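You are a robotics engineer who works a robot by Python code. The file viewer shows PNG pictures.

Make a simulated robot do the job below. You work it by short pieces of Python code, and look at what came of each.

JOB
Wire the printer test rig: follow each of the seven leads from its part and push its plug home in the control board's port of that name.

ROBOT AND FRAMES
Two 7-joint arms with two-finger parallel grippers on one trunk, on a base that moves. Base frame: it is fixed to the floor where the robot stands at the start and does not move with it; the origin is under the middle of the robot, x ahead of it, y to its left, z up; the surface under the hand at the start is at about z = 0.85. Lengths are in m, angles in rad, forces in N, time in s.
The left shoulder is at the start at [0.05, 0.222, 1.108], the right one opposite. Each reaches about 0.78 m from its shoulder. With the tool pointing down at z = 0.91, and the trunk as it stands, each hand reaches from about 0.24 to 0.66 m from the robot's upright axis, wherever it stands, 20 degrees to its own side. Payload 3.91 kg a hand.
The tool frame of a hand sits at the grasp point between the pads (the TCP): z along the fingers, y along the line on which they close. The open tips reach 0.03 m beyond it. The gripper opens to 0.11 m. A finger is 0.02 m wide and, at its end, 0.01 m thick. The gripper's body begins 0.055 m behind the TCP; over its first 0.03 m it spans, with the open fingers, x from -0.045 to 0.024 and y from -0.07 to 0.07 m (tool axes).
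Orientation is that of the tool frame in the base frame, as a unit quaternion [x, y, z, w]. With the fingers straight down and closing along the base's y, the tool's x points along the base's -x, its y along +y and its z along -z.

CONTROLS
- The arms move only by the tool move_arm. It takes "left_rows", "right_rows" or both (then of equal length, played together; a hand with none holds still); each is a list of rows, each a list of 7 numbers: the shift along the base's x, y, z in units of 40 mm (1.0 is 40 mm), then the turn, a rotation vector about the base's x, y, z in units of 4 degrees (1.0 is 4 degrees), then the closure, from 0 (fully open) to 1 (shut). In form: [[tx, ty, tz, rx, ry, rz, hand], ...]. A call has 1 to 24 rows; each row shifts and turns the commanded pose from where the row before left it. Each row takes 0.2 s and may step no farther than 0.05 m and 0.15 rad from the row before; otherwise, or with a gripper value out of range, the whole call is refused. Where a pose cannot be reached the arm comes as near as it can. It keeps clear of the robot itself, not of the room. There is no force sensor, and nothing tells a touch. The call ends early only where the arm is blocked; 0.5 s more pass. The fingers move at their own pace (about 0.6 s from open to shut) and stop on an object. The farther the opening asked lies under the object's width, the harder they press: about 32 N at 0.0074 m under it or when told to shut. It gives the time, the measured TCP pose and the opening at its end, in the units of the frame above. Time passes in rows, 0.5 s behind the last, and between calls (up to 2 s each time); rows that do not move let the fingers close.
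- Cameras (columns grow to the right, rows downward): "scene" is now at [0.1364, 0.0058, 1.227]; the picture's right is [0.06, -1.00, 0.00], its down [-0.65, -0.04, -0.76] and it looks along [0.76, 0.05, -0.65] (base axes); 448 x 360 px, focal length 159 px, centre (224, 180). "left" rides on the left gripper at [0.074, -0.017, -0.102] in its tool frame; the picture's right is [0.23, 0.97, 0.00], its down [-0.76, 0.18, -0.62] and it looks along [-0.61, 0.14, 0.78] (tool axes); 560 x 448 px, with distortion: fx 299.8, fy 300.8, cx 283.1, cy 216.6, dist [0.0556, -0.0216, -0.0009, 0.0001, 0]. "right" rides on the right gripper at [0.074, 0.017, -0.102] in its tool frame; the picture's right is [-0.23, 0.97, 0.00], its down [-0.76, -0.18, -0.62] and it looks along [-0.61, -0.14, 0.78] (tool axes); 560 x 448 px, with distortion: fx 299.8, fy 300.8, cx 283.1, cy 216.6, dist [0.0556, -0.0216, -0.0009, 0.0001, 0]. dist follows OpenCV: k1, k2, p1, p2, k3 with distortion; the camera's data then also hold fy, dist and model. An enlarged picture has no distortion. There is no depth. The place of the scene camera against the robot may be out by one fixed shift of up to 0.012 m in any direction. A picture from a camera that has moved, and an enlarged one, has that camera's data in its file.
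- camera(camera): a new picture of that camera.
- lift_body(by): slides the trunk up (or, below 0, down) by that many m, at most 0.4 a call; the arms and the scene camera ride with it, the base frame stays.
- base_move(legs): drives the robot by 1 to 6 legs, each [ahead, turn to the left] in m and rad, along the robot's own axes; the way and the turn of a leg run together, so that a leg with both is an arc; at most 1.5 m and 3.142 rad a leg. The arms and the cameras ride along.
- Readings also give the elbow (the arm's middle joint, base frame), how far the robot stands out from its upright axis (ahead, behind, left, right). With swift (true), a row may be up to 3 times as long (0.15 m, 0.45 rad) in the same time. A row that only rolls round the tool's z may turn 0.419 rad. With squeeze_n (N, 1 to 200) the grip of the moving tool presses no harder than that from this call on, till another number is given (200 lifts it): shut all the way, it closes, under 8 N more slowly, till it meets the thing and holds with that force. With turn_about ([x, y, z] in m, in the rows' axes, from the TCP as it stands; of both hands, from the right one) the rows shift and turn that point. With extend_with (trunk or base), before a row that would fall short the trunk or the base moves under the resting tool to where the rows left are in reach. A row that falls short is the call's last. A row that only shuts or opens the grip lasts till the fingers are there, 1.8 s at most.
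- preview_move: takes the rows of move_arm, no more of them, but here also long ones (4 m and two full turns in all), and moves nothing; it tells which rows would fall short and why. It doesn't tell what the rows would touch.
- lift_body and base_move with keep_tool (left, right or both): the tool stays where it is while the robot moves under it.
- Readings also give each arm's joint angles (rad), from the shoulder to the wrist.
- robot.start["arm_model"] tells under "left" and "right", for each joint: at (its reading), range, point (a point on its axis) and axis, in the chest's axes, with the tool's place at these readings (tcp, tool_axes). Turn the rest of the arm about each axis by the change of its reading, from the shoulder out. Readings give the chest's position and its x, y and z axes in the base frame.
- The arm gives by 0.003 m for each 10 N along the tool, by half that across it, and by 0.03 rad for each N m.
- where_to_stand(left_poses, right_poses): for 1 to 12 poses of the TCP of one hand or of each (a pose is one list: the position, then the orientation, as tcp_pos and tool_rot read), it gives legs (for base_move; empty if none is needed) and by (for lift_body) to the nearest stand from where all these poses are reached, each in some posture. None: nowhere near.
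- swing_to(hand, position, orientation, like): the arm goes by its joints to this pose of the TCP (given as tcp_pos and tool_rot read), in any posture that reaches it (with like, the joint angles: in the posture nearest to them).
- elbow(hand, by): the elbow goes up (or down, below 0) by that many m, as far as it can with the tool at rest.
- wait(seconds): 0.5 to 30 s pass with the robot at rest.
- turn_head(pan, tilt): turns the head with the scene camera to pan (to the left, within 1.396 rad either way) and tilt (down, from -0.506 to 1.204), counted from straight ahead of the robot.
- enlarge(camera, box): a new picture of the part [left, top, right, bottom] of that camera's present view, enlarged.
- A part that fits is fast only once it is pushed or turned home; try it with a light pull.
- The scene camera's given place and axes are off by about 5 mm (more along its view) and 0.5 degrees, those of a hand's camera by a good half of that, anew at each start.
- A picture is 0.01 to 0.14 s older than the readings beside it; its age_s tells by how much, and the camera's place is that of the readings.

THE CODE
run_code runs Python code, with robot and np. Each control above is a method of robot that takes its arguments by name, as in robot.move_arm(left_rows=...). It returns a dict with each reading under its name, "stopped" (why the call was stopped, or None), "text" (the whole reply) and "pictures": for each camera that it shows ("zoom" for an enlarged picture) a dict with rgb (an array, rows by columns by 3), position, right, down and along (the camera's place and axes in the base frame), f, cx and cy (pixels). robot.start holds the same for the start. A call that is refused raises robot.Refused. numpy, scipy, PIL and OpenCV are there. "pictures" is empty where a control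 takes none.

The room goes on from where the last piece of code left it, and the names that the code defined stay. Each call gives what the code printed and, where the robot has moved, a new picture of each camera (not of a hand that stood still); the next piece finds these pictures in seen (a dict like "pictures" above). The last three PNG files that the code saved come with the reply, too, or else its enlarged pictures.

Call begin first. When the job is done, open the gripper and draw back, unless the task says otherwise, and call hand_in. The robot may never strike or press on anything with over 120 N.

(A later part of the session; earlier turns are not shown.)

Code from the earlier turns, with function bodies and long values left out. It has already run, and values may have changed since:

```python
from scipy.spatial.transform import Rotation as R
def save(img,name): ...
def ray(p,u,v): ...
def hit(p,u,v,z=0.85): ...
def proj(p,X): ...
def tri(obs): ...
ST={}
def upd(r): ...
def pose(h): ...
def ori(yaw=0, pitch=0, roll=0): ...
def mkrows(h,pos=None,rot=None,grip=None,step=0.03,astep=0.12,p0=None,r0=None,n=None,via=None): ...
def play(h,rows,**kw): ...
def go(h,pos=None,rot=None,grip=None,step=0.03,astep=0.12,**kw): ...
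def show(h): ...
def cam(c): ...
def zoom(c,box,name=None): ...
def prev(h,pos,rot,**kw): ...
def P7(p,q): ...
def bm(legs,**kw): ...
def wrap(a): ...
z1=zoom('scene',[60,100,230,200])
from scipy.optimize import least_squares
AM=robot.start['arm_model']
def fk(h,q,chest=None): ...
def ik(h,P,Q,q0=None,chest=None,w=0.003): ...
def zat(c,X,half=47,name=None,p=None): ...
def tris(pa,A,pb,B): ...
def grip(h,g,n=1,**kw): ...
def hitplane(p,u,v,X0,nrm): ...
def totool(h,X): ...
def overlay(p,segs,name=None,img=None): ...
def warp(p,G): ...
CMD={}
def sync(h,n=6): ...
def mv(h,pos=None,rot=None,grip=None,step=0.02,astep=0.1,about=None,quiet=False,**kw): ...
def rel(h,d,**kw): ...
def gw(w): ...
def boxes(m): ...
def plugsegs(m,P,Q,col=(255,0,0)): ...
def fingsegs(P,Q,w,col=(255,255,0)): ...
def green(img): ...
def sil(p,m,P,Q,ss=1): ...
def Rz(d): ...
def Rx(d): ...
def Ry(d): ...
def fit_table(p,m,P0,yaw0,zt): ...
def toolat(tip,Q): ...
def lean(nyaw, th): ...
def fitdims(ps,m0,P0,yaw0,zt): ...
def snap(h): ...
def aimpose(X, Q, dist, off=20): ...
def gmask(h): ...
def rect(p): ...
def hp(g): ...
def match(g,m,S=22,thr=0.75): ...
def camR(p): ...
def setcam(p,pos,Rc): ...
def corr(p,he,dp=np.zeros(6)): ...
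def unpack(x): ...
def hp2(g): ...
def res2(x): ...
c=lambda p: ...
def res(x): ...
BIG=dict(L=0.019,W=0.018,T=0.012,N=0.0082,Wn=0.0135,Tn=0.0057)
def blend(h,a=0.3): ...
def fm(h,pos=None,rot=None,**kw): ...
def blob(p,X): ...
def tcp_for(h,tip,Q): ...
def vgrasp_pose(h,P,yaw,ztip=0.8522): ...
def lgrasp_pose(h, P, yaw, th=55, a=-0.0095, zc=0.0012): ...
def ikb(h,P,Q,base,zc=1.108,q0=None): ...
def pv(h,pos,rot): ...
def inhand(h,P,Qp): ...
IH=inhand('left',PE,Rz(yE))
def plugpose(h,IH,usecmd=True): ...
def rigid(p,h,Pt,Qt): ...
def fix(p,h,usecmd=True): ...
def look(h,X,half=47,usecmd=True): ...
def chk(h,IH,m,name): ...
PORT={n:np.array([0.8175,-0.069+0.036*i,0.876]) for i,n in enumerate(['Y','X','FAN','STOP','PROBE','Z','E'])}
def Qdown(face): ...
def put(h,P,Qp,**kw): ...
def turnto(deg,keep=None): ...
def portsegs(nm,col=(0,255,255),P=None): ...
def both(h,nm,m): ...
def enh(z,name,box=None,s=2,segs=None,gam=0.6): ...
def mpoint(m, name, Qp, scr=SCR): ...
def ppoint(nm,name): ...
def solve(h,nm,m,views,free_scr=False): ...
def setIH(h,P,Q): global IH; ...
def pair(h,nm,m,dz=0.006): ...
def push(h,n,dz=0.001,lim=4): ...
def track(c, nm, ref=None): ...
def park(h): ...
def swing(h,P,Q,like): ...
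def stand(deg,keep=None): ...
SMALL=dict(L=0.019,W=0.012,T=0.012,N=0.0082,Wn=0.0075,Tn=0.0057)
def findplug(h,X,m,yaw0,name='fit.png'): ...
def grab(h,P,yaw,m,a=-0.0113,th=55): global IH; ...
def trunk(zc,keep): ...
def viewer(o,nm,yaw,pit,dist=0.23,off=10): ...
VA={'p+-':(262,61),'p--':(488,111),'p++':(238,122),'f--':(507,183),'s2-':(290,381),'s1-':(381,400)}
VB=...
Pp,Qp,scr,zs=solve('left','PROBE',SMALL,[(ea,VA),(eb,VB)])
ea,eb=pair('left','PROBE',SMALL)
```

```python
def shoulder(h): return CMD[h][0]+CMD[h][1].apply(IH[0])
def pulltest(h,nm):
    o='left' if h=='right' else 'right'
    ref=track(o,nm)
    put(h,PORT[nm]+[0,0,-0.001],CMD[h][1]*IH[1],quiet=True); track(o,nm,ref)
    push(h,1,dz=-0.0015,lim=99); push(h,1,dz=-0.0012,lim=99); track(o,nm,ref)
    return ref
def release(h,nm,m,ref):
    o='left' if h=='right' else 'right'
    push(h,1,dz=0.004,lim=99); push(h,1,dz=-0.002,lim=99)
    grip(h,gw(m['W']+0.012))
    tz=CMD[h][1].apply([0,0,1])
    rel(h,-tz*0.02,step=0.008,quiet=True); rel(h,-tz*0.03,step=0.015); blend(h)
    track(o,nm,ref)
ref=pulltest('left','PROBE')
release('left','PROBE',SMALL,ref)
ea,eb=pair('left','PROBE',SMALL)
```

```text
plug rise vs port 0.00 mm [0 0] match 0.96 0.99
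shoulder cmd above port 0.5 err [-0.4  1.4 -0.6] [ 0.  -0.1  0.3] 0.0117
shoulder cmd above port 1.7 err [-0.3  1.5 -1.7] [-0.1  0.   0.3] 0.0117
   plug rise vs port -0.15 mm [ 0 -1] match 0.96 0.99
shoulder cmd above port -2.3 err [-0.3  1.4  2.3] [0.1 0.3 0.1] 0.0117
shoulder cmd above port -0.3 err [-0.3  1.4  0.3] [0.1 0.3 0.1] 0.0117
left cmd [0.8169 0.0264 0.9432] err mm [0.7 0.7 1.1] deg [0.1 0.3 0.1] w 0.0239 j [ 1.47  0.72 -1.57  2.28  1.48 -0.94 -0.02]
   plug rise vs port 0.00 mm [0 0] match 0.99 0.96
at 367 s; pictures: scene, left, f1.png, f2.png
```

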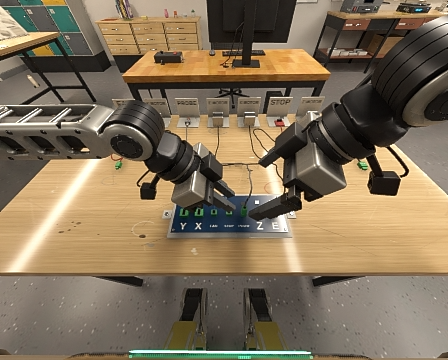

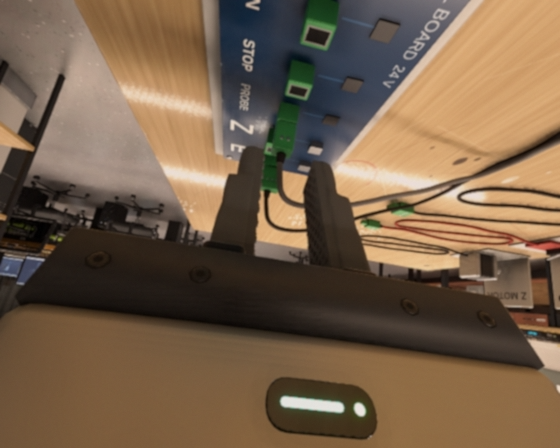

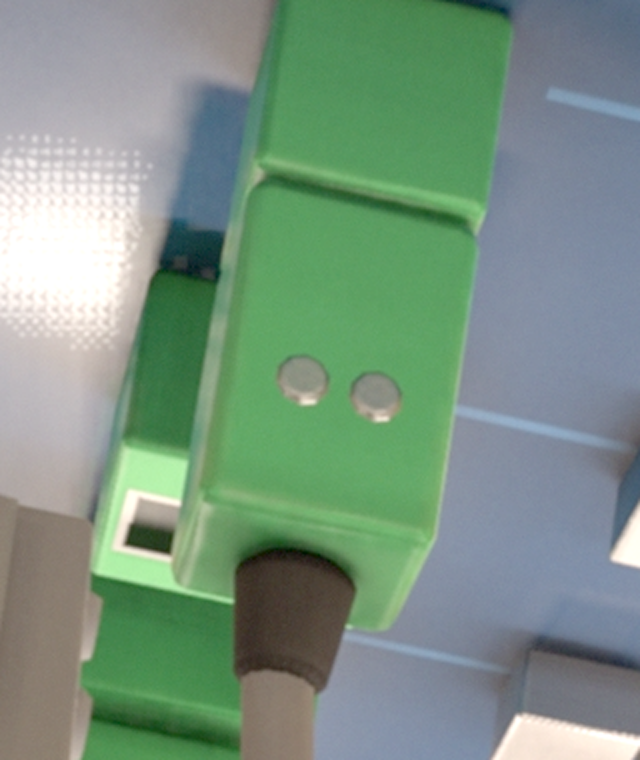

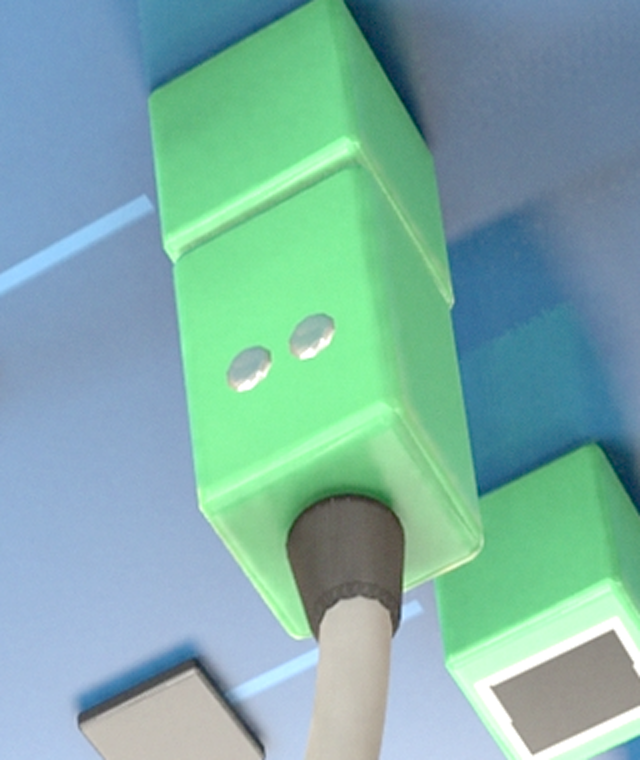

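```python
def leave(h):
    sg=1 if h=='right' else -1
    P=CMD[h][0]
    fm(h,[0.78,P[1]+sg*0.01,1.0],ori(180+sg*70,12),quiet=True)
    fm(h,[0.72,0.03+sg*0.2,1.04],ori(180,-5),step=0.03)
def topick(h,head,zc=1.2):
    trunk(zc,None); stand(head)
def approach(h,X,yaw,m,th=55):
    Pg,Qg=lgrasp_pose(h,X,yaw,th=th,a=-0.0115)
    t=pv(h,Pg+[0,0,0.06],Qg)
    if 'every row' not in t: raise RuntimeError('reach')
    fm(h,Pg+[0,0,0.06],Qg,grip=gw(m['W']+0.018))
    fm(h,Pg+Rz(yaw).apply([-0.006,0,0.022]),Qg)
    P,y=findplug(h,np.array(X)+Rz(yaw).apply([-0.007,0,0]),m,yaw,'f2.png')
    Pg,Qg=lgrasp_pose(h,P,y,th=th,a=-0.0115); pv(h,Pg,Qg)
    zoom('scene',[80,110,380,270],'f1.png')
    return P,y
park('right'); leave('left')
topick('left',143)
PY,yY=approach('left',[0.671,-0.167,0.856],0,BIG)
```

```text
right cmd [0.78 0.31 1.09] err mm [ 2.3  1.7 -0.6] deg [0.1 0.  0.2] w 0.11 j [ 1.78  1.27 -1.22  2.16  1.85 -1.83  0.51]
left cmd [ 0.72 -0.17  1.04] err mm [ 0.4  0.5 -0.4] deg [-0.1  0.2 -0. ] w 0.0239 j [ 1.93  0.84 -1.67  1.84  1.92 -1.71  1.02]
chest [1.1249, 0.0285, 1.1981]
base [1.1212, 0.031, 2.49]
sync left [0.6829 0.115  1.119 ] [0.438  1.0425 0.5117]
sync right [1.0213 0.4619 1.1677] [0.622  0.4924 0.6576]
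preview: every row is in reach
left cmd [ 0.6411 -0.1667  0.9367] err mm [-1.4 -1.  -1.8] deg [-0.  -0.2  0.3] w 0.0356 j [ 1.43  1.32 -1.95  1.28  2.19 -1.9   0.53]
left cmd [ 0.6351 -0.1667  0.8987] err mm [-1.2 -0.9  1.4] deg [ 0.  -0.2  0.2] w 0.0356 j [ 1.32  1.24 -1.96  1.15  2.21 -1.84  0.44]
plug [ 0.6701 -0.1695  0.856 ] -1.8 misfit 0.081 meas-cmd [-0.7 -0.4 -0.4]
preview: every row is in reach
at 389 s; pictures: scene, right, left, f2.png, f1.png
```

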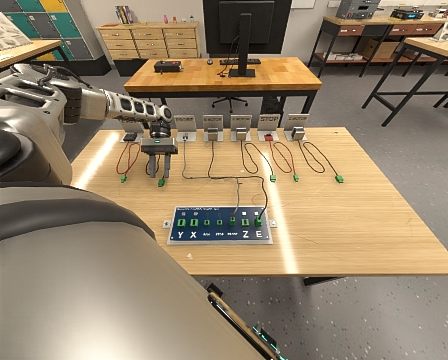

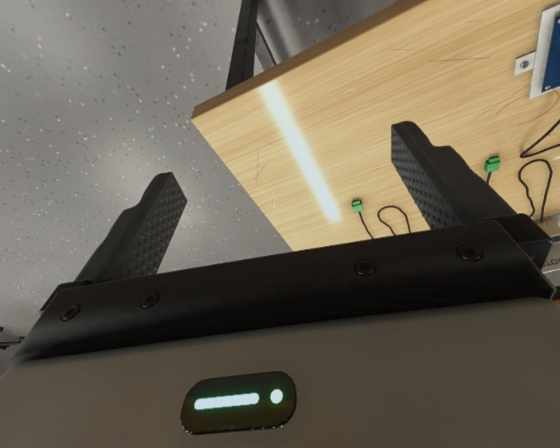

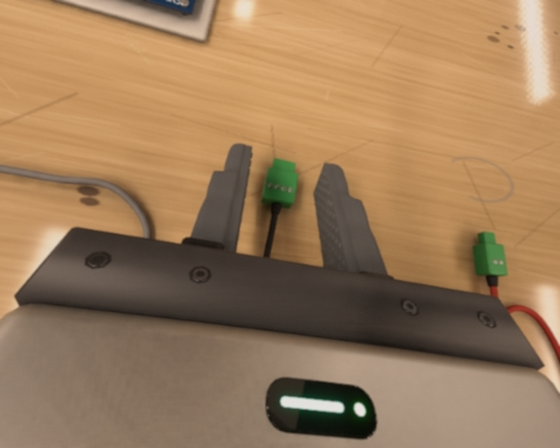

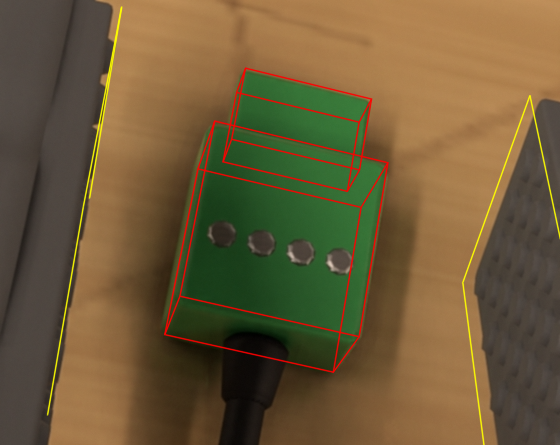

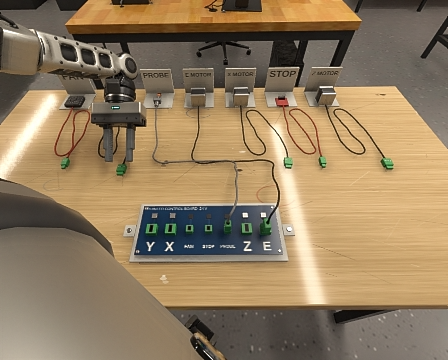

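```python
grab('left',PY,yY,BIG,a=-0.012)
put('left',[0.71,-0.13,0.92],Rz(-10)*Ry(50),astep=0.08)
stand(180,'left'); trunk(1.12,'both'); sync('left',4); sync('right',4)
put('left',[0.74,-0.09,0.93],Qdown(-80),astep=0.08)
put('left',PORT['Y']+[0,0,0.03],Qdown(-90),astep=0.08); blend('left')
P,Q=viewer('right','Y',255,30)
fm('right',P+[0.0,0.05,0.04],Q); fm('right',P,Q)
put('left',PORT['Y']+[0,0,0.0082+0.003],Qdown(-90),step=0.008); blend('left')
ea,eb=pair('left','Y',BIG)
```

```text
left cmd [ 0.6397 -0.1682  0.8845] err mm [0.7 0.2 0.5] deg [ 0.1 -0.   0.1] w 0.0356 j [ 1.29  1.22 -1.96  1.15  2.2  -1.81  0.42]
left cmd [ 0.6397 -0.1682  0.8765] err mm [-0.4 -0.8  0.6] deg [ 0.1 -0.   0.1] w 0.0356 j [ 1.27  1.2  -1.96  1.13  2.2  -1.8   0.4 ]
width 0.0177
IH [0.0007 0.     0.0367]
left cmd [ 0.6397 -0.1682  0.9165] err mm [-0.4 -0.3  0.5] deg [ 0.1 -0.2 -0.1] w 0.0177 j [ 1.35  1.28 -1.92  1.24  2.17 -1.88  0.48]
left cmd [ 0.7062 -0.1293  0.9565] err mm [-1.1  1.4  0.6] deg [ 0.1 -0.4  0.1] w 0.0176 j [ 1.51  1.8  -1.73  2.34  1.5  -1.45  1.01]
base [1.1263, 0.0253, -3.142]
sync left [ 0.7058 -0.1281  0.9561] [0.2958 0.3317 0.3419]
sync right [0.7804 0.3101 1.1672] [0.5629 0.3279 0.6942]
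chest [1.1236, 0.0286, 1.1231]
sync left [ 0.705  -0.1287  0.9565] [0.4359 0.5172 1.2814]
sync right [0.7802 0.3105 1.1682] [0.6685 0.5214 0.4969]
left cmd [ 0.7436 -0.1102  0.9604] err mm [-0.4 -0.5  1.1] deg [ 0.1 -0.1  0.3] w 0.0176 j [ 1.43  1.12 -1.45  2.15  1.76 -1.03 -0.43]
left cmd [ 0.8175 -0.0895  0.9364] err mm [ 1.1  1.7 -0.6] deg [ 0.1 -0.2  0. ] w 0.0176 j [ 1.37  1.16 -1.46  2.37  1.71 -1.01 -0.44]
viewer [ 0.826  -0.0374  1.0059] tips [ 0.8221 -0.0518  0.9799] [ 1.6255  0.3544 -1.4249  2.1985  1.4299 -1.2286  0.5821] 0.0001
right cmd [0.826  0.0126 1.0459] err mm [-0.6 -0.2 -1.6] deg [0.  0.1 0.2] w 0.11 j [ 1.77  0.55 -1.4   2.28  1.64 -1.19  0.48]
right cmd [ 0.826  -0.0374  1.0059] err mm [-0.1  1.3 -1.4] deg [ 0.1  0.2 -0. ] w 0.11 j [ 1.71  0.37 -1.5   2.2   1.46 -1.14  0.59]
left cmd [ 0.8175 -0.0895  0.9176] err mm [ 0.4 -0.4 -0.2] deg [ 0.1 -0.   0.2] w 0.0176 j [ 1.32  1.16 -1.49  2.35  1.65 -0.97 -0.46]
at 425 s; pictures: scene, right, left, f1.png, f2.png
```

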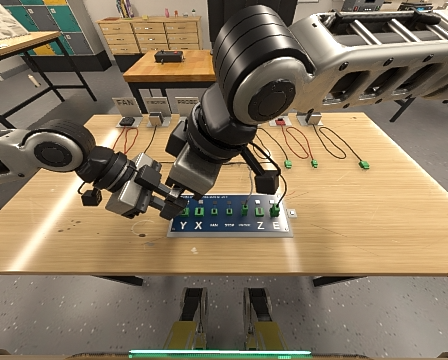

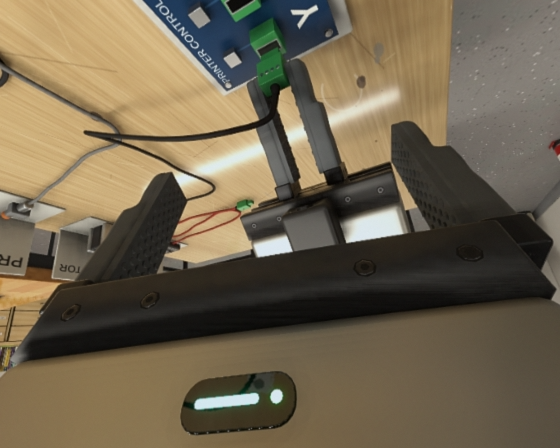

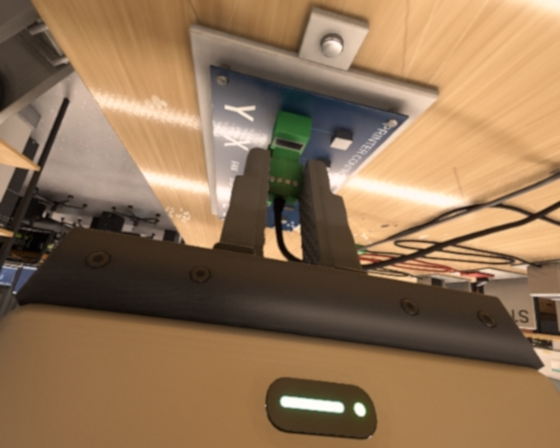

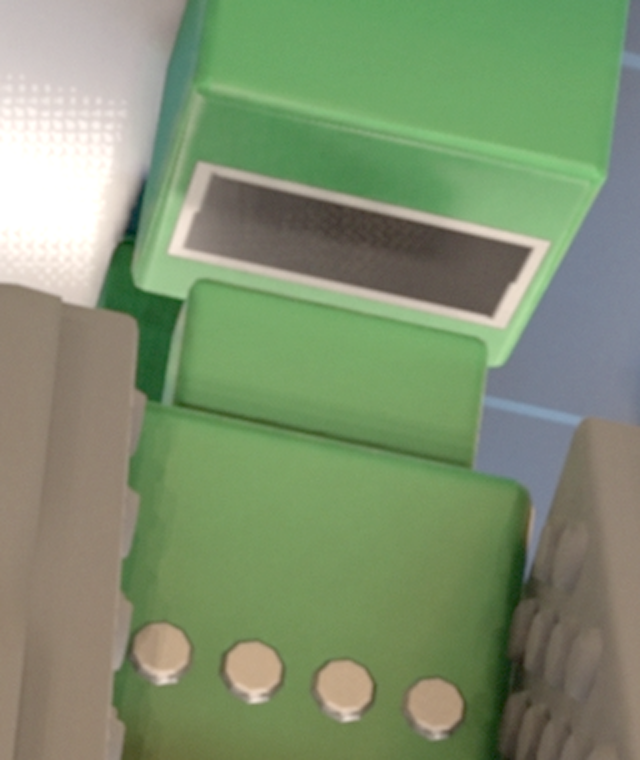

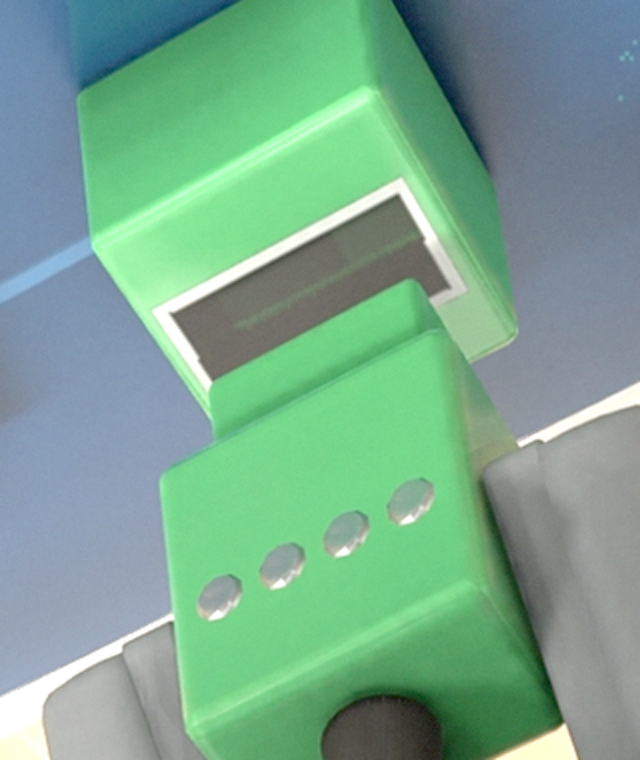

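```python
VA={'p+-':(199,162),'p--':(551,242),'p-+':(503,328),'p++':(167,253),'n+-':(195,277),'n--':(488,338),'f--':(531,485),'s4-':(162,650),'s3-':(253,668),'s2-':(344,686),'s1-':(435,704)}
VB={'p-+':(153,311),'p++':(402,177),'p+-':(468,291),'n-+':(207,385),'n++':(416,275),'f-+':(158,476),'f++':(440,326),'r++':(481,585),'r-+':(187,734),'s1+':(219,595),'s2+':(282,564),'s3+':(346,531),'s4+':(411,498)}
Pp,Qp,scr,zs=solve('left','Y',BIG,[(ea,VA),(eb,VB)])
setIH('left',Pp,Qp)
put('left',PORT['Y']+[0,0,BIG['N']+0.0012],Qdown(-90),step=0.004)
ea,eb=pair('left','Y',BIG)
```

```text
rms px 1.2 max 3.7 cam shifts [ 0.6  0.6  0.8 -0.1 -0.3 -0. ] 
nose tip - port (mm) [ 0.67 -0.61  5.24] tilt deg [0.35 0.07 0.56] sd [0.08 0.13 0.1  0.36 0.21 0.4 ]
IH [-0.0002 -0.0006  0.0345] [179.3654 -55.327    0.1527]
left cmd [ 0.8167 -0.0888  0.9136] err mm [ 0.3 -0.8 -0. ] deg [-0.1  0.1  0.1] w 0.0176 j [ 1.31  1.15 -1.5   2.35  1.64 -0.98 -0.47]
at 426 s; pictures: scene, left, f1.png, f2.png
```

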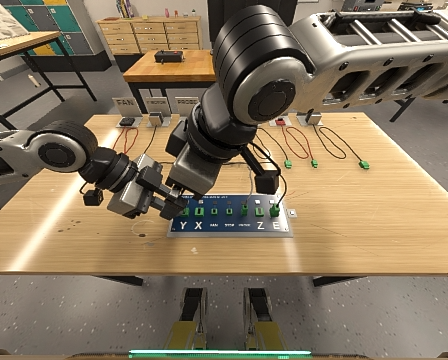

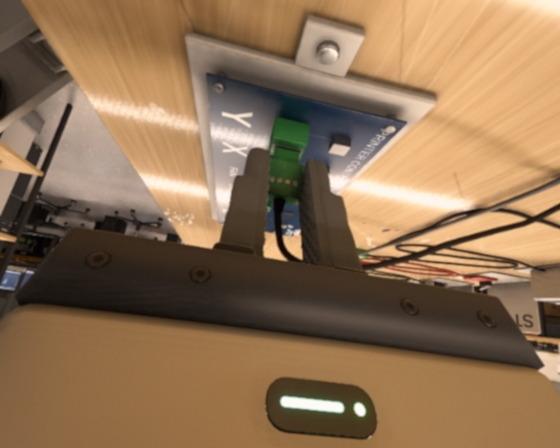

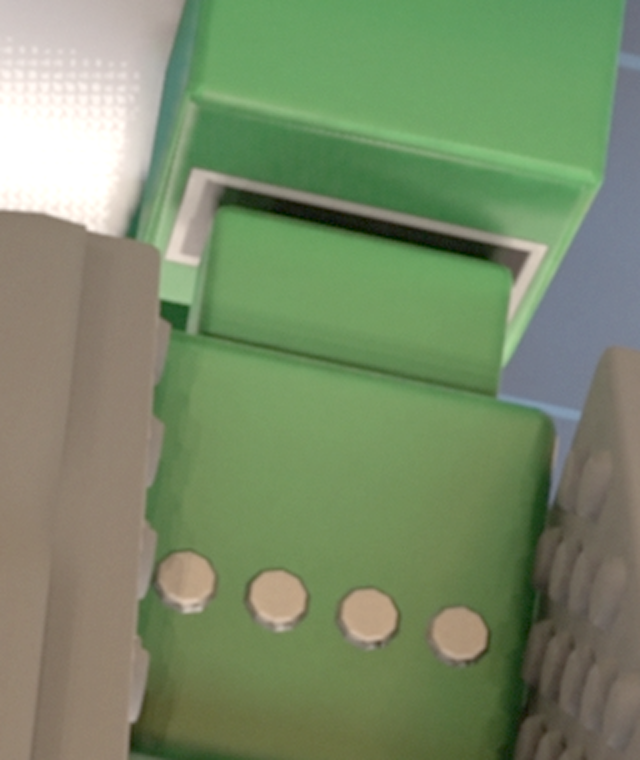

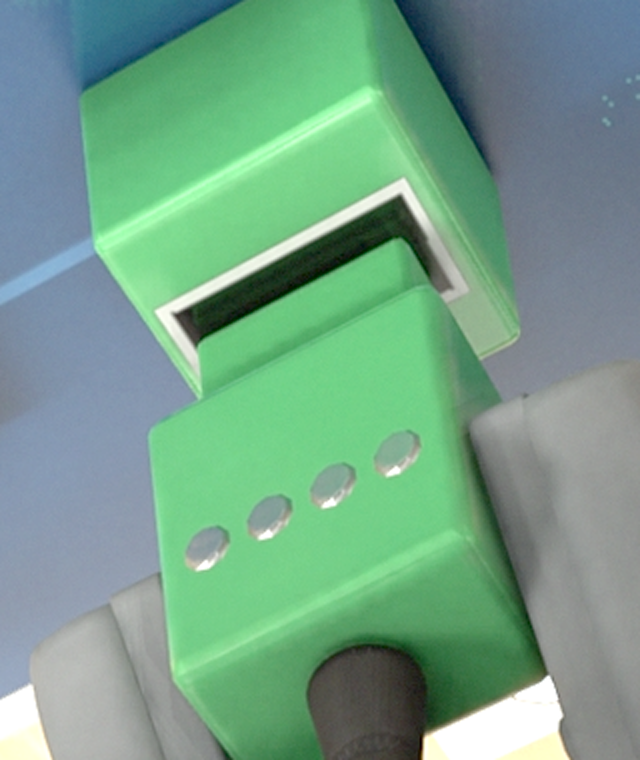

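```python
VA={'p+-':(193,167),'p--':(547,246),'p++':(165,258),'n+-':(219,203),'n--':(513,266),'f--':(555,414),'s4-':(186,578),'s3-':(278,596),'s2-':(369,614),'s1-':(459,632)}
VB={'p-+':(155,311),'p++':(405,177),'p+-':(470,291),'n-+':(196,343),'n++':(402,234),'f-+':(147,429),'f++':(426,281),'r++':(466,530),'r-+':(174,679),'s1+':(206,546),'s2+':(269,515),'s3+':(333,483),'s4+':(397,451)}
Pp,Qp,scr,zs=solve('left','Y',BIG,[(ea,VA),(eb,VB)])
setIH('left',Pp,Qp)
def insert(h,nm,m,face,lim=6.5):
    put(h,PORT[nm]+[0,0,m['N']+0.0005],Qdown(face),step=0.004,quiet=True)
    z=m['N']+0.0005; ff=0; sg=-np.sign(face); ez=0
    while z>-0.0052:
        z-=0.001; ff=float(np.clip(0.6*ff+0.4*0.28*max(ez-0.5,0),0,1.3))
        put(h,PORT[nm]+[0,sg*ff/1000,z],Qdown(face),quiet=True); P,Q=pose(h); d=(P-CMD[h][0])*1000; ez=d[2]
        print('cmd %.1f'%(z*1000),'actual ~%.1f'%(z*1000+ez),'err',d.round(1),'ff %.1f'%ff,ST[h+'_width'])
        if ez>lim: break
insert('left','Y',BIG,-90)
ea,eb=pair('left','Y',BIG)
```

```text
rms px 1.4 max 5.5 cam shifts [ 0.5  0.2  0.7 -0.1 -0.1  0.2] 
nose tip - port (mm) [-0.04 -0.91  1.24] tilt deg [-0.19  0.16 -0.01] sd [0.08 0.13 0.1  0.36 0.22 0.4 ]
IH [ 0.0005 -0.0006  0.0339] [179.1437 -55.1364   0.4357]
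cmd 7.7 actual ~9.4 err [-0.4 -0.8  1.7] ff 0.0 0.0176
cmd 6.7 actual ~8.0 err [-0.2 -1.4  1.3] ff 0.1 0.0176
cmd 5.7 actual ~8.0 err [-0.2 -0.1  2.3] ff 0.2 0.0176
cmd 4.7 actual ~7.6 err [-0.3 -0.1  2.9] ff 0.3 0.0176
cmd 3.7 actual ~7.6 err [-0.3 -0.4  3.9] ff 0.4 0.0176
cmd 2.7 actual ~5.9 err [ 0.3 -1.2  3.2] ff 0.6 0.0176
cmd 1.7 actual ~5.7 err [ 0.3 -1.2  4. ] ff 0.7 0.0176
cmd 0.7 actual ~5.3 err [ 0.3 -1.3  4.6] ff 0.8 0.0176
cmd -0.3 actual ~4.2 err [ 0.6 -1.3  4.5] ff 0.9 0.0176
cmd -1.3 actual ~4.0 err [ 0.6 -1.3  5.3] ff 1.0 0.0176
cmd -2.3 actual ~2.1 err [ 0.5 -2.6  4.4] ff 1.1 0.0176
cmd -3.3 actual ~-0.4 err [ 0.3 -2.2  2.9] ff 1.1 0.0176
cmd -4.3 actual ~-0.7 err [ 0.3 -2.1  3.6] ff 0.9 0.0176
cmd -5.3 actual ~-0.7 err [ 0.3 -2.   4.6] ff 0.9 0.0176
at 431 s; pictures: scene, left, f1.png, f2.png
```

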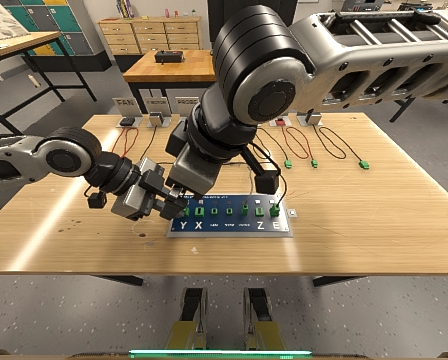

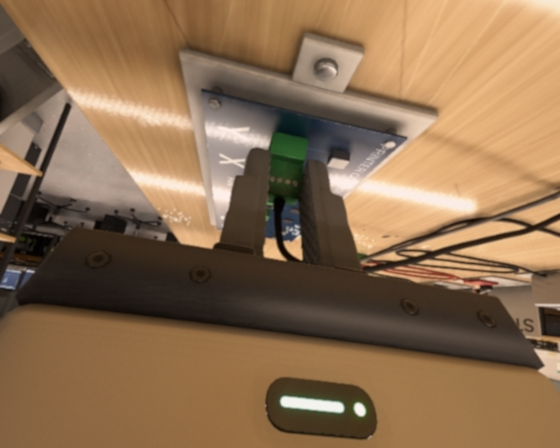

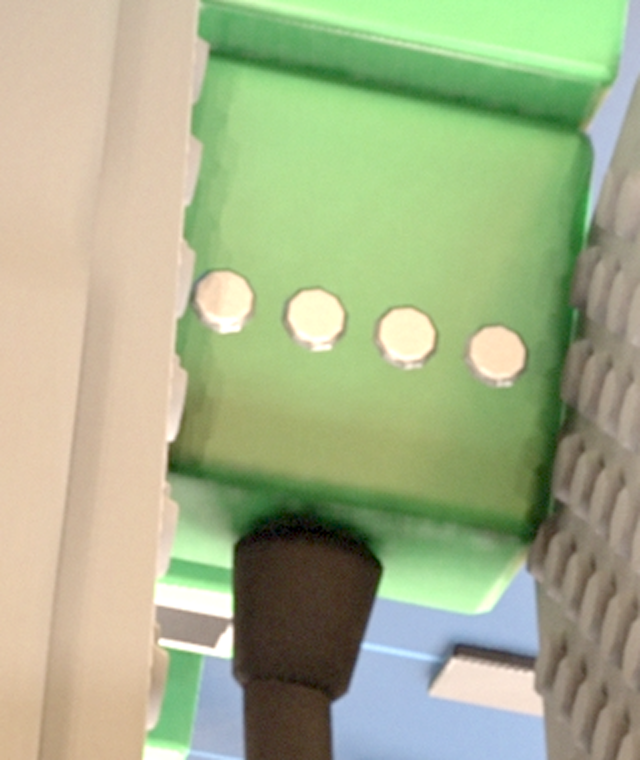

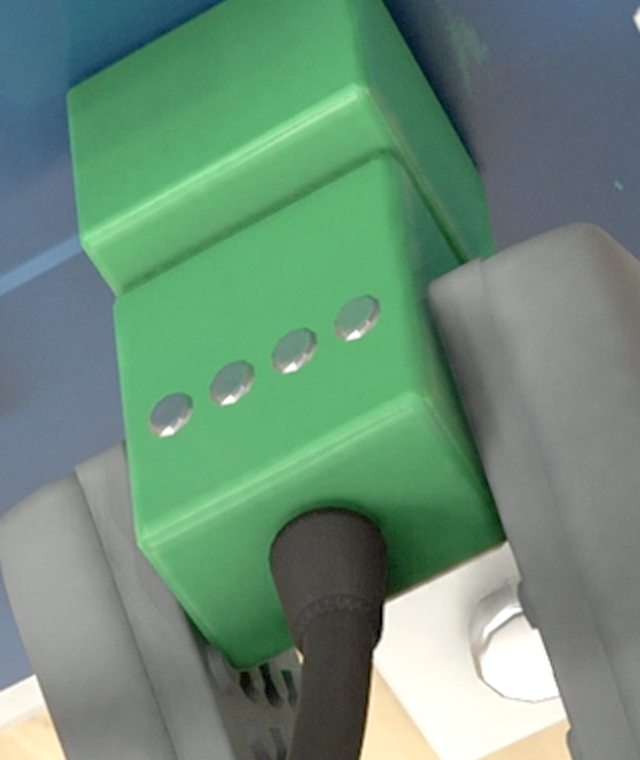

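```python
push('left',1,lim=99)
ref=pulltest('left','Y')
release('left','Y',BIG,ref)
ea,eb=pair('left','Y',BIG); save(np.hstack([ea['rgb'],eb['rgb']])[::2,::2],'f3.png')
park('right'); leave('left')
topick('left',138,1.19)
PF,yF=approach('left',[0.648,-0.306,0.856],8,SMALL)
```

```text
shoulder cmd above port -6.3 err [ 0.3 -2.   5.5] [0.1 0.3 0. ] 0.0176
   plug rise vs port 0.00 mm [0 0] match 0.99 1.0
shoulder cmd above port 0.5 err [ 0.2 -1.2 -1.3] [ 0.1  0.2 -0. ] 0.0176
shoulder cmd above port 1.7 err [ 0.2 -1.1 -2.4] [-0.1  0.2  0.2] 0.0176
   plug rise vs port 0.13 mm [-1  1] match 0.97 0.99
shoulder cmd above port -2.3 err [ 0.3 -1.1  1.6] [0.1 0.3 0.1] 0.0176
shoulder cmd above port -0.3 err [ 0.2 -1.2 -0.4] [ 0.   0.3 -0.1] 0.0176
left cmd [ 0.8162 -0.1166  0.9449] err mm [ 0.5 -0.9  0.7] deg [0.  0.2 0.1] w 0.0296 j [ 1.35  1.26 -1.41  2.35  1.81 -1.05 -0.58]
   plug rise vs port 0.15 mm [0 1] match 0.98 0.98
right cmd [0.78 0.31 1.09] err mm [ 0.1 -1.1 -0.3] deg [-0.1 -0.   0.1] w 0.11 j [ 1.95  1.27 -1.39  2.13  1.89 -1.8   0.49]
left cmd [ 0.72 -0.17  1.04] err mm [-0.3 -1.2  1.3] deg [-0.1 -0.2 -0.1] w 0.0296 j [ 1.81  0.83 -1.51  1.83  1.87 -1.8   1.04]
chest [1.1242, 0.0292, 1.1836]
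base [1.1241, 0.0296, 2.407]
sync left [0.6907 0.1517 1.1086] [0.8201 0.2693 0.37  ]
sync right [1.0566 0.4679 1.1567] [0.87   0.109  0.3674]
preview: left hand would fall short: row 13 (row 13: joint 6 at its end (1 is at the shoulder); short by 0.016 m and 0.035 rad; another posture of the arm reaches the last pose; with extend_with the robot looks for a place from which the rows are in reach)
Traceback (most recent call last):
  File "code69", line 8, in <module>
    PF,yF=approach('left',[0.648,-0.306,0.856],8,SMALL)
          ~~~~~~~~^^^^^^^^^^^^^^^^^^^^^^^^^^^^^^^^^^^^^
  File "code65", line 12, in approach
    if 'every row' not in t: raise RuntimeError('reach')
                             ^^^^^^^^^^^^^^^^^^^^^^^^^^^
RuntimeError: reach
at 454 s; pictures: scene, right, left, f1.png, f2.png, f3.png
```

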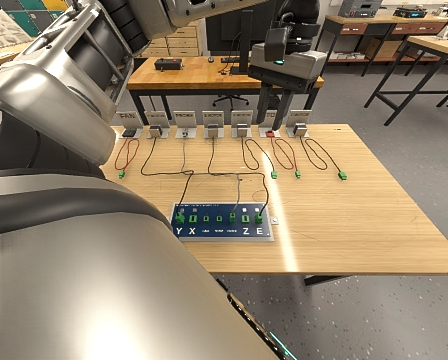

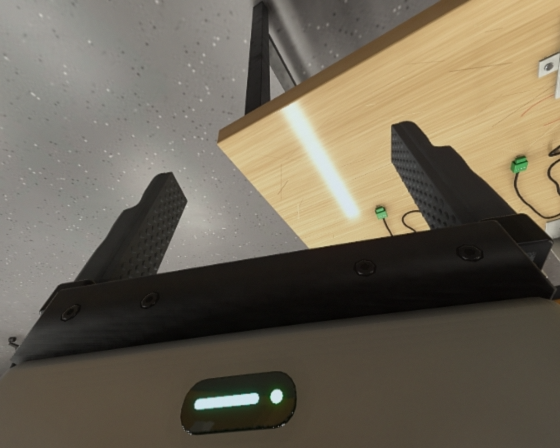

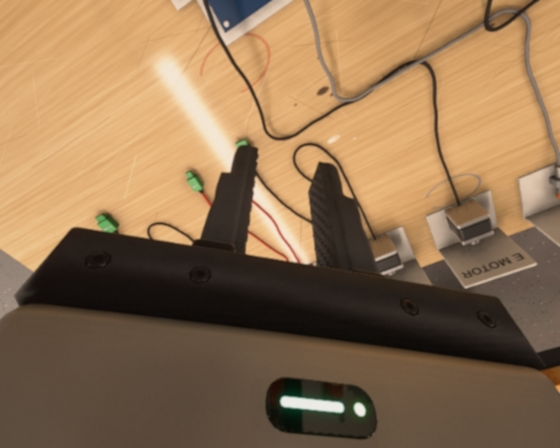

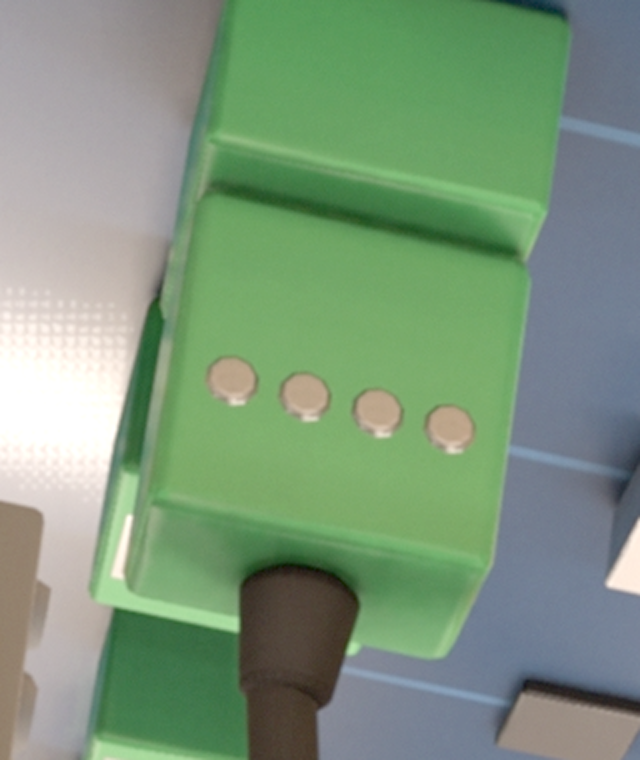

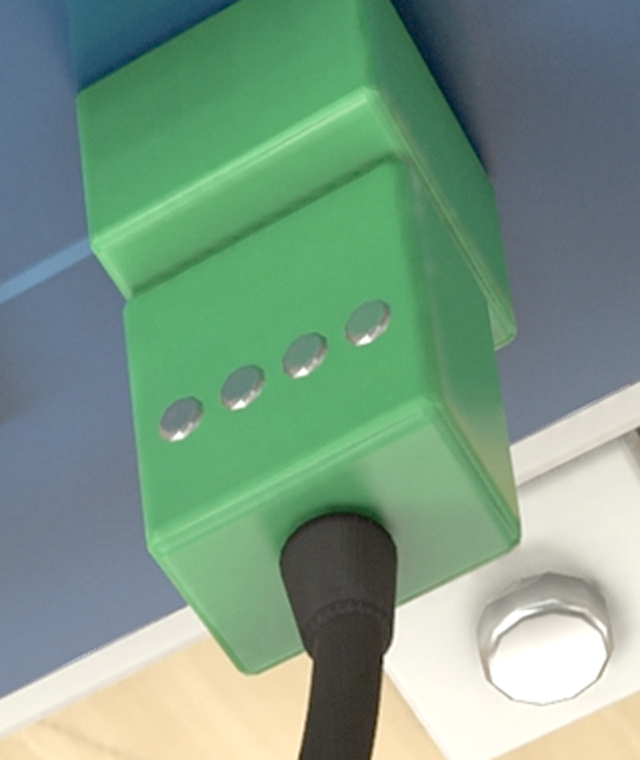

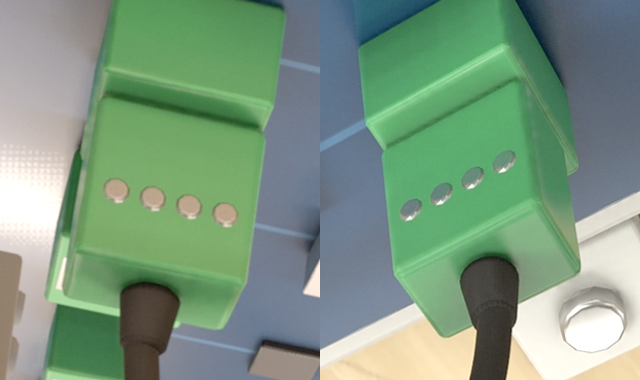

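```python
def best(h,Pg,Qg,base,zc):
    Rb=Rz(base[2]); c=np.array([base[0],base[1],zc]); C=R.from_matrix(np.array(ST['chest axes']).T); c0=np.array(ST['chest position']); T=C*Rb.inv()
    P=c0+T.apply(np.array(Pg)-c); Q=T*Qg; rg=np.array(AM[h]['range']); q0=np.array([1.5,1.1,-2.1,1.0,2.3,-1.8,0.4])
    def f(q):
        p,r,_=fk(h,q); return np.r_[p-P,0.2*(r*Q.inv()).as_rotvec(),0.004*(q[5]+1.5),0.0005*(q-q0)]
    s=least_squares(f,q0,bounds=(rg[:,0]+0.05,rg[:,1]-0.0)); return s.x,np.linalg.norm(s.fun[:6])
for zc in(1.19,1.23):
  for base in[(1.124,0.03,138),(1.124,0.03,148),(1.10,0.03,145),(1.124,-0.1,140)]:
    for dz in(0.0,0.04):
        Pg,Qg=lgrasp_pose('left',[0.648,-0.306,0.856],8,th=55,a=-0.0115); q,e=best('left',Pg+[0,0,dz],Qg,base,zc); print(zc,base,dz,q.round(2),round(e*1000,1))
```

```text
1.19 (1.124, 0.03, 138) 0.0 [ 1.33  1.31 -2.52  0.69  2.51 -1.84 -0.11] 0.0
1.19 (1.124, 0.03, 138) 0.04 [ 1.64  1.45 -2.52  0.83  2.28 -1.93  0.02] 0.0
1.19 (1.124, 0.03, 148) 0.0 [ 1.32  1.04 -2.52  0.53  2.55 -1.92 -0.09] 0.1
1.19 (1.124, 0.03, 148) 0.04 [ 1.55  1.14 -2.52  0.72  2.41 -1.95  0.01] 0.1
1.19 (1.1, 0.03, 145) 0.0 [ 1.48  1.25 -2.52  0.84  2.42 -1.81  0.02] 0.0
1.19 (1.1, 0.03, 145) 0.04 [ 1.71  1.36 -2.52  0.96  2.27 -1.9   0.13] 0.0
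1.19 (1.124, -0.1, 140) 0.0 [ 1.58  1.21 -2.52  1.03  2.52 -1.72  0.3 ] 0.0
1.19 (1.124, -0.1, 140) 0.04 [ 1.77  1.31 -2.52  1.14  2.41 -1.8   0.41] 0.0
1.23 (1.124, 0.03, 138) 0.0 [ 1.    1.15 -2.52  0.43  2.78 -1.85 -0.23] 0.1
1.23 (1.124, 0.03, 138) 0.04 [ 1.33  1.31 -2.52  0.69  2.51 -1.84 -0.11] 0.0
1.23 (1.124, 0.03, 148) 0.0 [ 1.06  0.9  -2.52  0.24  2.72 -1.96 -0.19] 3.7
1.23 (1.124, 0.03, 148) 0.04 [ 1.32  1.04 -2.52  0.53  2.55 -1.92 -0.09] 0.1
1.23 (1.1, 0.03, 145) 0.0 [ 1.24  1.12 -2.52  0.66  2.59 -1.77 -0.09] 0.0
1.23 (1.1, 0.03, 145) 0.04 [ 1.48  1.25 -2.52  0.84  2.42 -1.81  0.02] 0.0
1.23 (1.124, -0.1, 140) 0.0 [ 1.4   1.1  -2.52  0.89  2.64 -1.67  0.19] 0.0
1.23 (1.124, -0.1, 140) 0.04 [ 1.58  1.21 -2.52  1.03  2.52 -1.72  0.3 ] 0.0
at 454 s; pictures: none, as the robot has not moved
```

```python
fm('left',[0.66,-0.15,1.06],lean(5,0),grip=gw(0.032),step=0.03)
fm('left',[0.635,-0.305,0.97],lean(8,0)); fm('left',[0.632,-0.305,0.91])
PF,yF=findplug('left',[0.64,-0.306,0.857],SMALL,8,'f2.png')
```

```text
left cmd [ 0.66 -0.15  1.06] err mm [-0.9 -0.1  0.7] deg [0.1 0.  0.2] w 0.0317 j [ 1.79  1.96 -1.48  2.24  1.7  -1.85  1.12]
left cmd [ 0.635 -0.305  0.97 ] err mm [-0.2 -0.6  0.9] deg [-0.4  0.1 -0.1] w 0.0317 j [ 1.62  2.26 -1.66  1.94  1.52 -1.54  0.55]
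left cmd [ 0.632 -0.305  0.91 ] err mm [-0.1  0.5 -1. ] deg [-0.2  0.1  0.1] w 0.0317 j [ 1.64  2.22 -1.9   1.89  1.44 -1.33  0.56]
plug [ 0.6481 -0.3109  0.856 ] 4.2 misfit 0.064 meas-cmd [ 0.4  0.3 -0.7]
at 461 s; pictures: scene, left, f2.png
```

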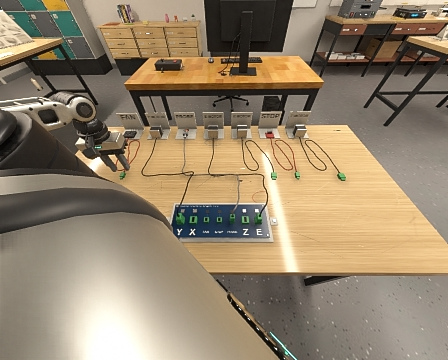

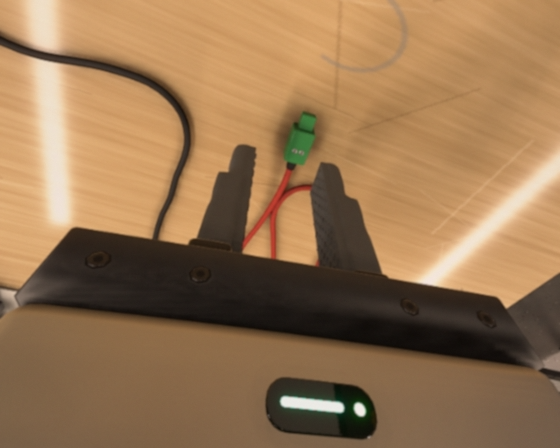

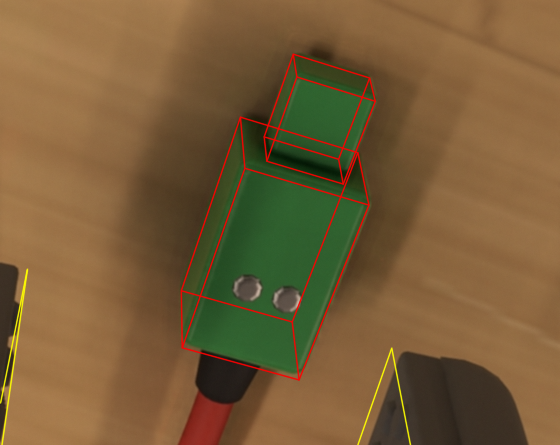

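```python
def drag(h,P,yaw,m,to,yaw2):
    Pg,Qg=vgrasp_pose(h,P,yaw,0.8525)
    mv(h,Pg+[0,0,0.012],Qg,quiet=True); mv(h,Pg,Qg,step=0.006); grip(h,1.0); print('w',ST[h+'_width'])
    P2,Q2=vgrasp_pose(h,np.array(to),yaw2,0.8525)
    rel(h,[0,0,0.006],quiet=True); mv(h,P2+[0,0,0.006],Q2,step=0.012,quiet=True); mv(h,P2,step=0.004,quiet=True)
    grip(h,gw(m['W']+0.018)); fm(h,P2+[-0.004,0,0.03],step=0.015)
    return findplug(h,np.array(to),m,yaw2,'f3.png')
PF,yF=drag('left',PF,yF,SMALL,[0.73,-0.29,0.856],10)
fm('left',CMD['left'][0]+[0,0,0.03])
PF,yF=approach('left',PF,yF,SMALL)
```

```text
left cmd [ 0.6386 -0.3113  0.8822] err mm [-0.1 -0.  -0.3] deg [0.2 0.1 0.3] w 0.0317 j [ 1.66  2.23 -2.    1.86  1.41 -1.25  0.47]
w 0.0119
left cmd [ 0.7166 -0.2914  0.9122] err mm [ 1.1  1.1 -0.6] deg [-0.   0.1  0.3] w 0.0299 j [ 1.42  2.44 -1.87  2.2   1.43 -1.18  0.68]
plug [ 0.7296 -0.2919  0.856 ] 5.1 misfit 0.117 meas-cmd [ 0.5  1.1 -0.1]
left cmd [ 0.7169 -0.291   0.942 ] err mm [-0.   0.9 -0.1] deg [-0.   0.1  0.2] w 0.0299 j [ 1.4   2.48 -1.75  2.23  1.51 -1.26  0.66]
preview: every row is in reach
left cmd [ 0.6997 -0.2942  0.9367] err mm [0.3 0.2 1.2] deg [0.3 0.2 0.1] w 0.0299 j [ 1.24  1.83 -1.84  1.45  2.08 -1.91  0.34]
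left cmd [ 0.6937 -0.2947  0.8987] err mm [-0.3  0.3  0.4] deg [ 0.1 -0.3  0.2] w 0.0299 j [ 1.2   1.72 -1.94  1.34  2.12 -1.8   0.26]
plug [ 0.7304 -0.2909  0.856 ] 4.0 misfit 0.09 meas-cmd [0.3 0.4 0.4]
preview: every row is in reach
at 472 s; pictures: scene, left, f3.png, f2.png, f1.png
```

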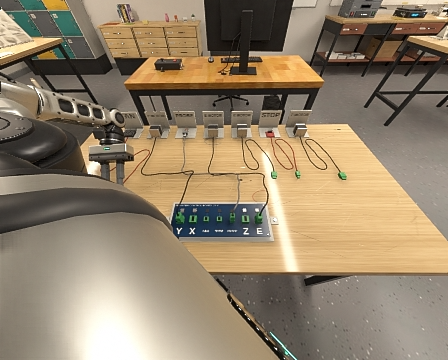

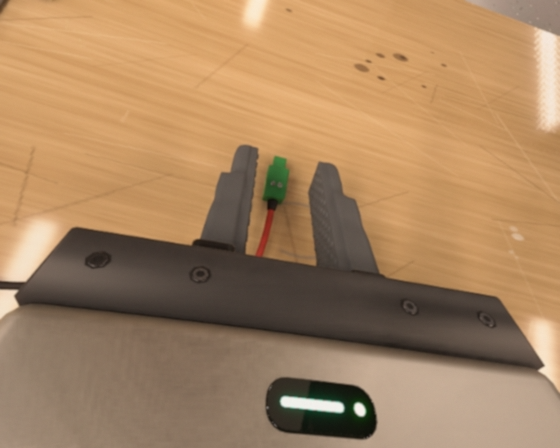

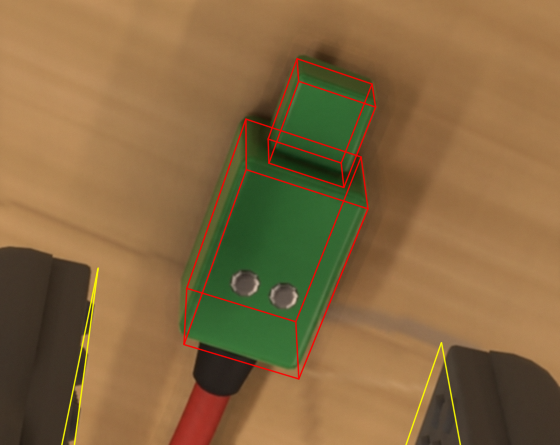

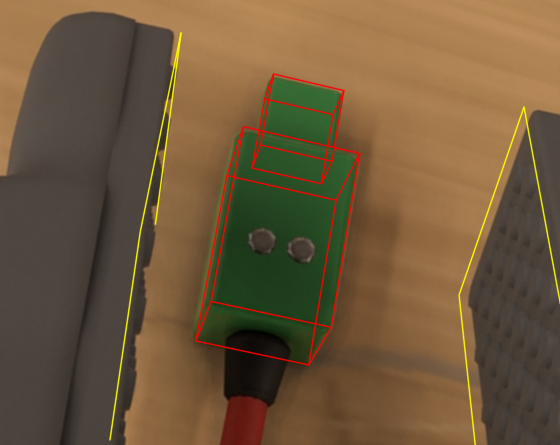

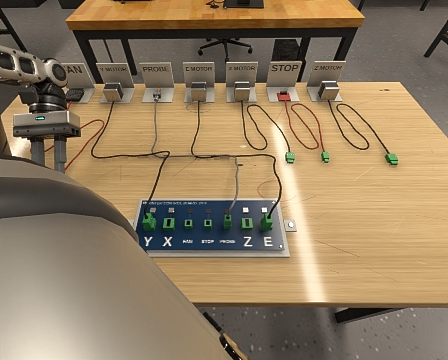

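```python
grab('left',PF,yF,SMALL,a=-0.012)
# lead length from the early picture
def plen(p,pts,z): 
    X=np.array([hit(p,u,v,z) for u,v in pts]); return X,np.linalg.norm(np.diff(X,axis=0),axis=1).sum()
X,L=plen(z1,[(212,170),(200,186),(188,204),(182,218),(183,227),(192,230),(204,222),(212,205),(214,185),(222,174),(234,173),(239,181),(234,196),(220,212),(203,229)],0.852)
print(X[0],X[-1],L,'to port',np.linalg.norm(X[0][:2]-PORT['FAN'][:2]))
put('left',[0.70,-0.24,0.92],Rz(5)*Ry(30),astep=0.08)
stand(180,'left'); trunk(1.12,'both'); sync('left',4); sync('right',4)
put('left',[0.71,-0.15,0.93],Qdown(-30),astep=0.08)
put('left',[0.72,-0.08,0.94],Qdown(-90),astep=0.08)
put('left',[0.75,-0.01,0.93],Qdown(-90),step=0.012)
zs=zoom('scene',[100,105,300,250],'f1.png')
```

```text
left cmd [ 0.7001 -0.2927  0.8845] err mm [0.4 0.8 0.5] deg [-0.  -0.2  0. ] w 0.0299 j [ 1.18  1.7  -1.97  1.35  2.12 -1.75  0.25]
left cmd [ 0.7001 -0.2927  0.8765] err mm [-0.7  0.7  0.5] deg [-0.2 -0.2  0.1] w 0.0299 j [ 1.16  1.68 -1.99  1.34  2.14 -1.73  0.23]
width 0.0118
IH [0.0007 0.     0.0367]
left cmd [ 0.7001 -0.2927  0.9165] err mm [-0.3 -0.2 -0.4] deg [-0.2 -0.1 -0.1] w 0.0118 j [ 1.19  1.78 -1.87  1.43  2.08 -1.84  0.3 ]
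[ 0.432  -0.3693  0.852 ] [ 0.6206 -0.3106  0.852 ] 0.591739690419958 to port 0.5359494617020003
left cmd [ 0.684  -0.2414  0.9529] err mm [-0.6  0.2 -0.5] deg [ 0.  -0.1  0.2] w 0.0118 j [ 1.35  2.05 -1.65  1.92  1.84 -1.62  0.65]
base [1.1298, 0.0307, -3.142]
sync left [ 0.6845 -0.2405  0.953 ] [0.618  0.35   0.2179]
sync right [0.7798 0.3097 1.1572] [0.5932 0.2598 0.3767]
chest [1.1254, 0.0289, 1.1214]
sync left [ 0.6845 -0.2408  0.9527] [0.2598 0.6519 1.2173]
sync right [0.7791 0.3097 1.1572] [0.0433 0.2046 0.461 ]
left cmd [ 0.7277 -0.1602  0.9604] err mm [ 1.7 -0.2  0.8] deg [ 0.4 -0.1 -0. ] w 0.0118 j [ 1.48  1.24 -1.5   2.39  1.16 -1.09  0.71]
left cmd [ 0.72   -0.1005  0.9704] err mm [-0.3 -1.4  0.2] deg [-0.3 -0.1 -0.1] w 0.0117 j [ 1.47  1.   -1.44  1.98  1.91 -1.14 -0.68]
left cmd [ 0.75   -0.0305  0.9604] err mm [-0.4 -0.8 -0.2] deg [-0.2 -0.1  0.1] w 0.0117 j [ 1.47  0.85 -1.48  2.09  1.74 -1.04 -0.39]
at 505 s; pictures: scene, right, left, f1.png
```

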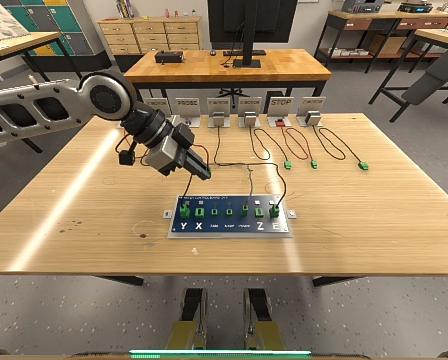

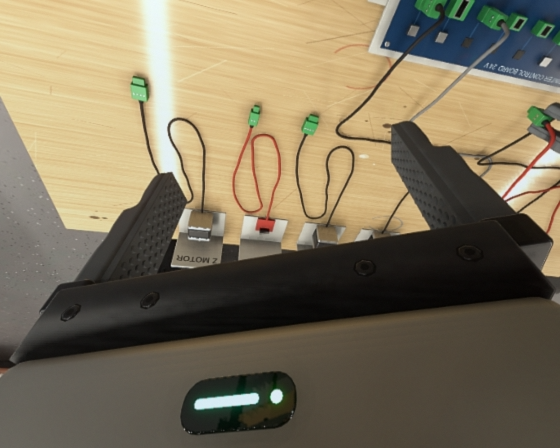

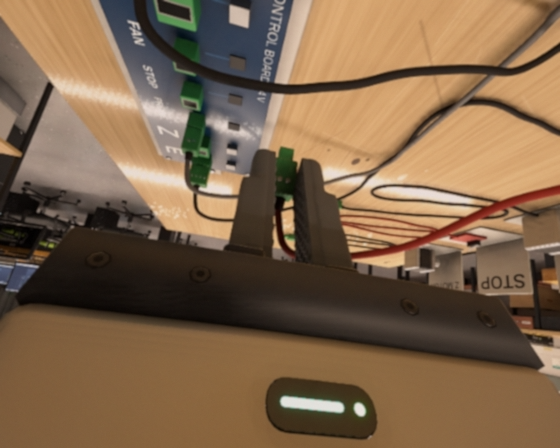

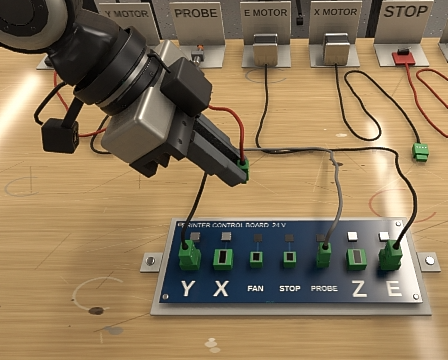

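```python
fm('right',[0.70,0.12,1.06],ori(235,25))
put('left',[0.785,0.0,0.91],Qdown(-90),step=0.01)
pr=cam('right'); save(pr['rgb'],'f1.png')
put('left',PORT['FAN']+[0,0,0.02],Qdown(-90),step=0.008); blend('left')
zs=zoom('scene',[90,105,250,230],'f2.png')
```

```text
right cmd [0.7  0.12 1.06] err mm [ 0.   0.5 -0.3] deg [-0.2 -0.1 -0. ] w 0.11 j [ 1.71  0.78 -1.36  2.    1.67 -1.38  0.3 ]
left cmd [ 0.785  -0.0205  0.9404] err mm [ 0.6  0.1 -0.3] deg [-0.2 -0.1  0.1] w 0.0117 j [ 1.45  0.86 -1.55  2.21  1.62 -0.97 -0.26]
left cmd [ 0.8175 -0.0175  0.9264] err mm [ 1.3 -0.4 -1. ] deg [ 0.1 -0.2  0. ] w 0.0117 j [ 1.41  0.88 -1.58  2.33  1.49 -0.94 -0.15]
at 511 s; pictures: scene, right, left, f1.png, f2.png
```

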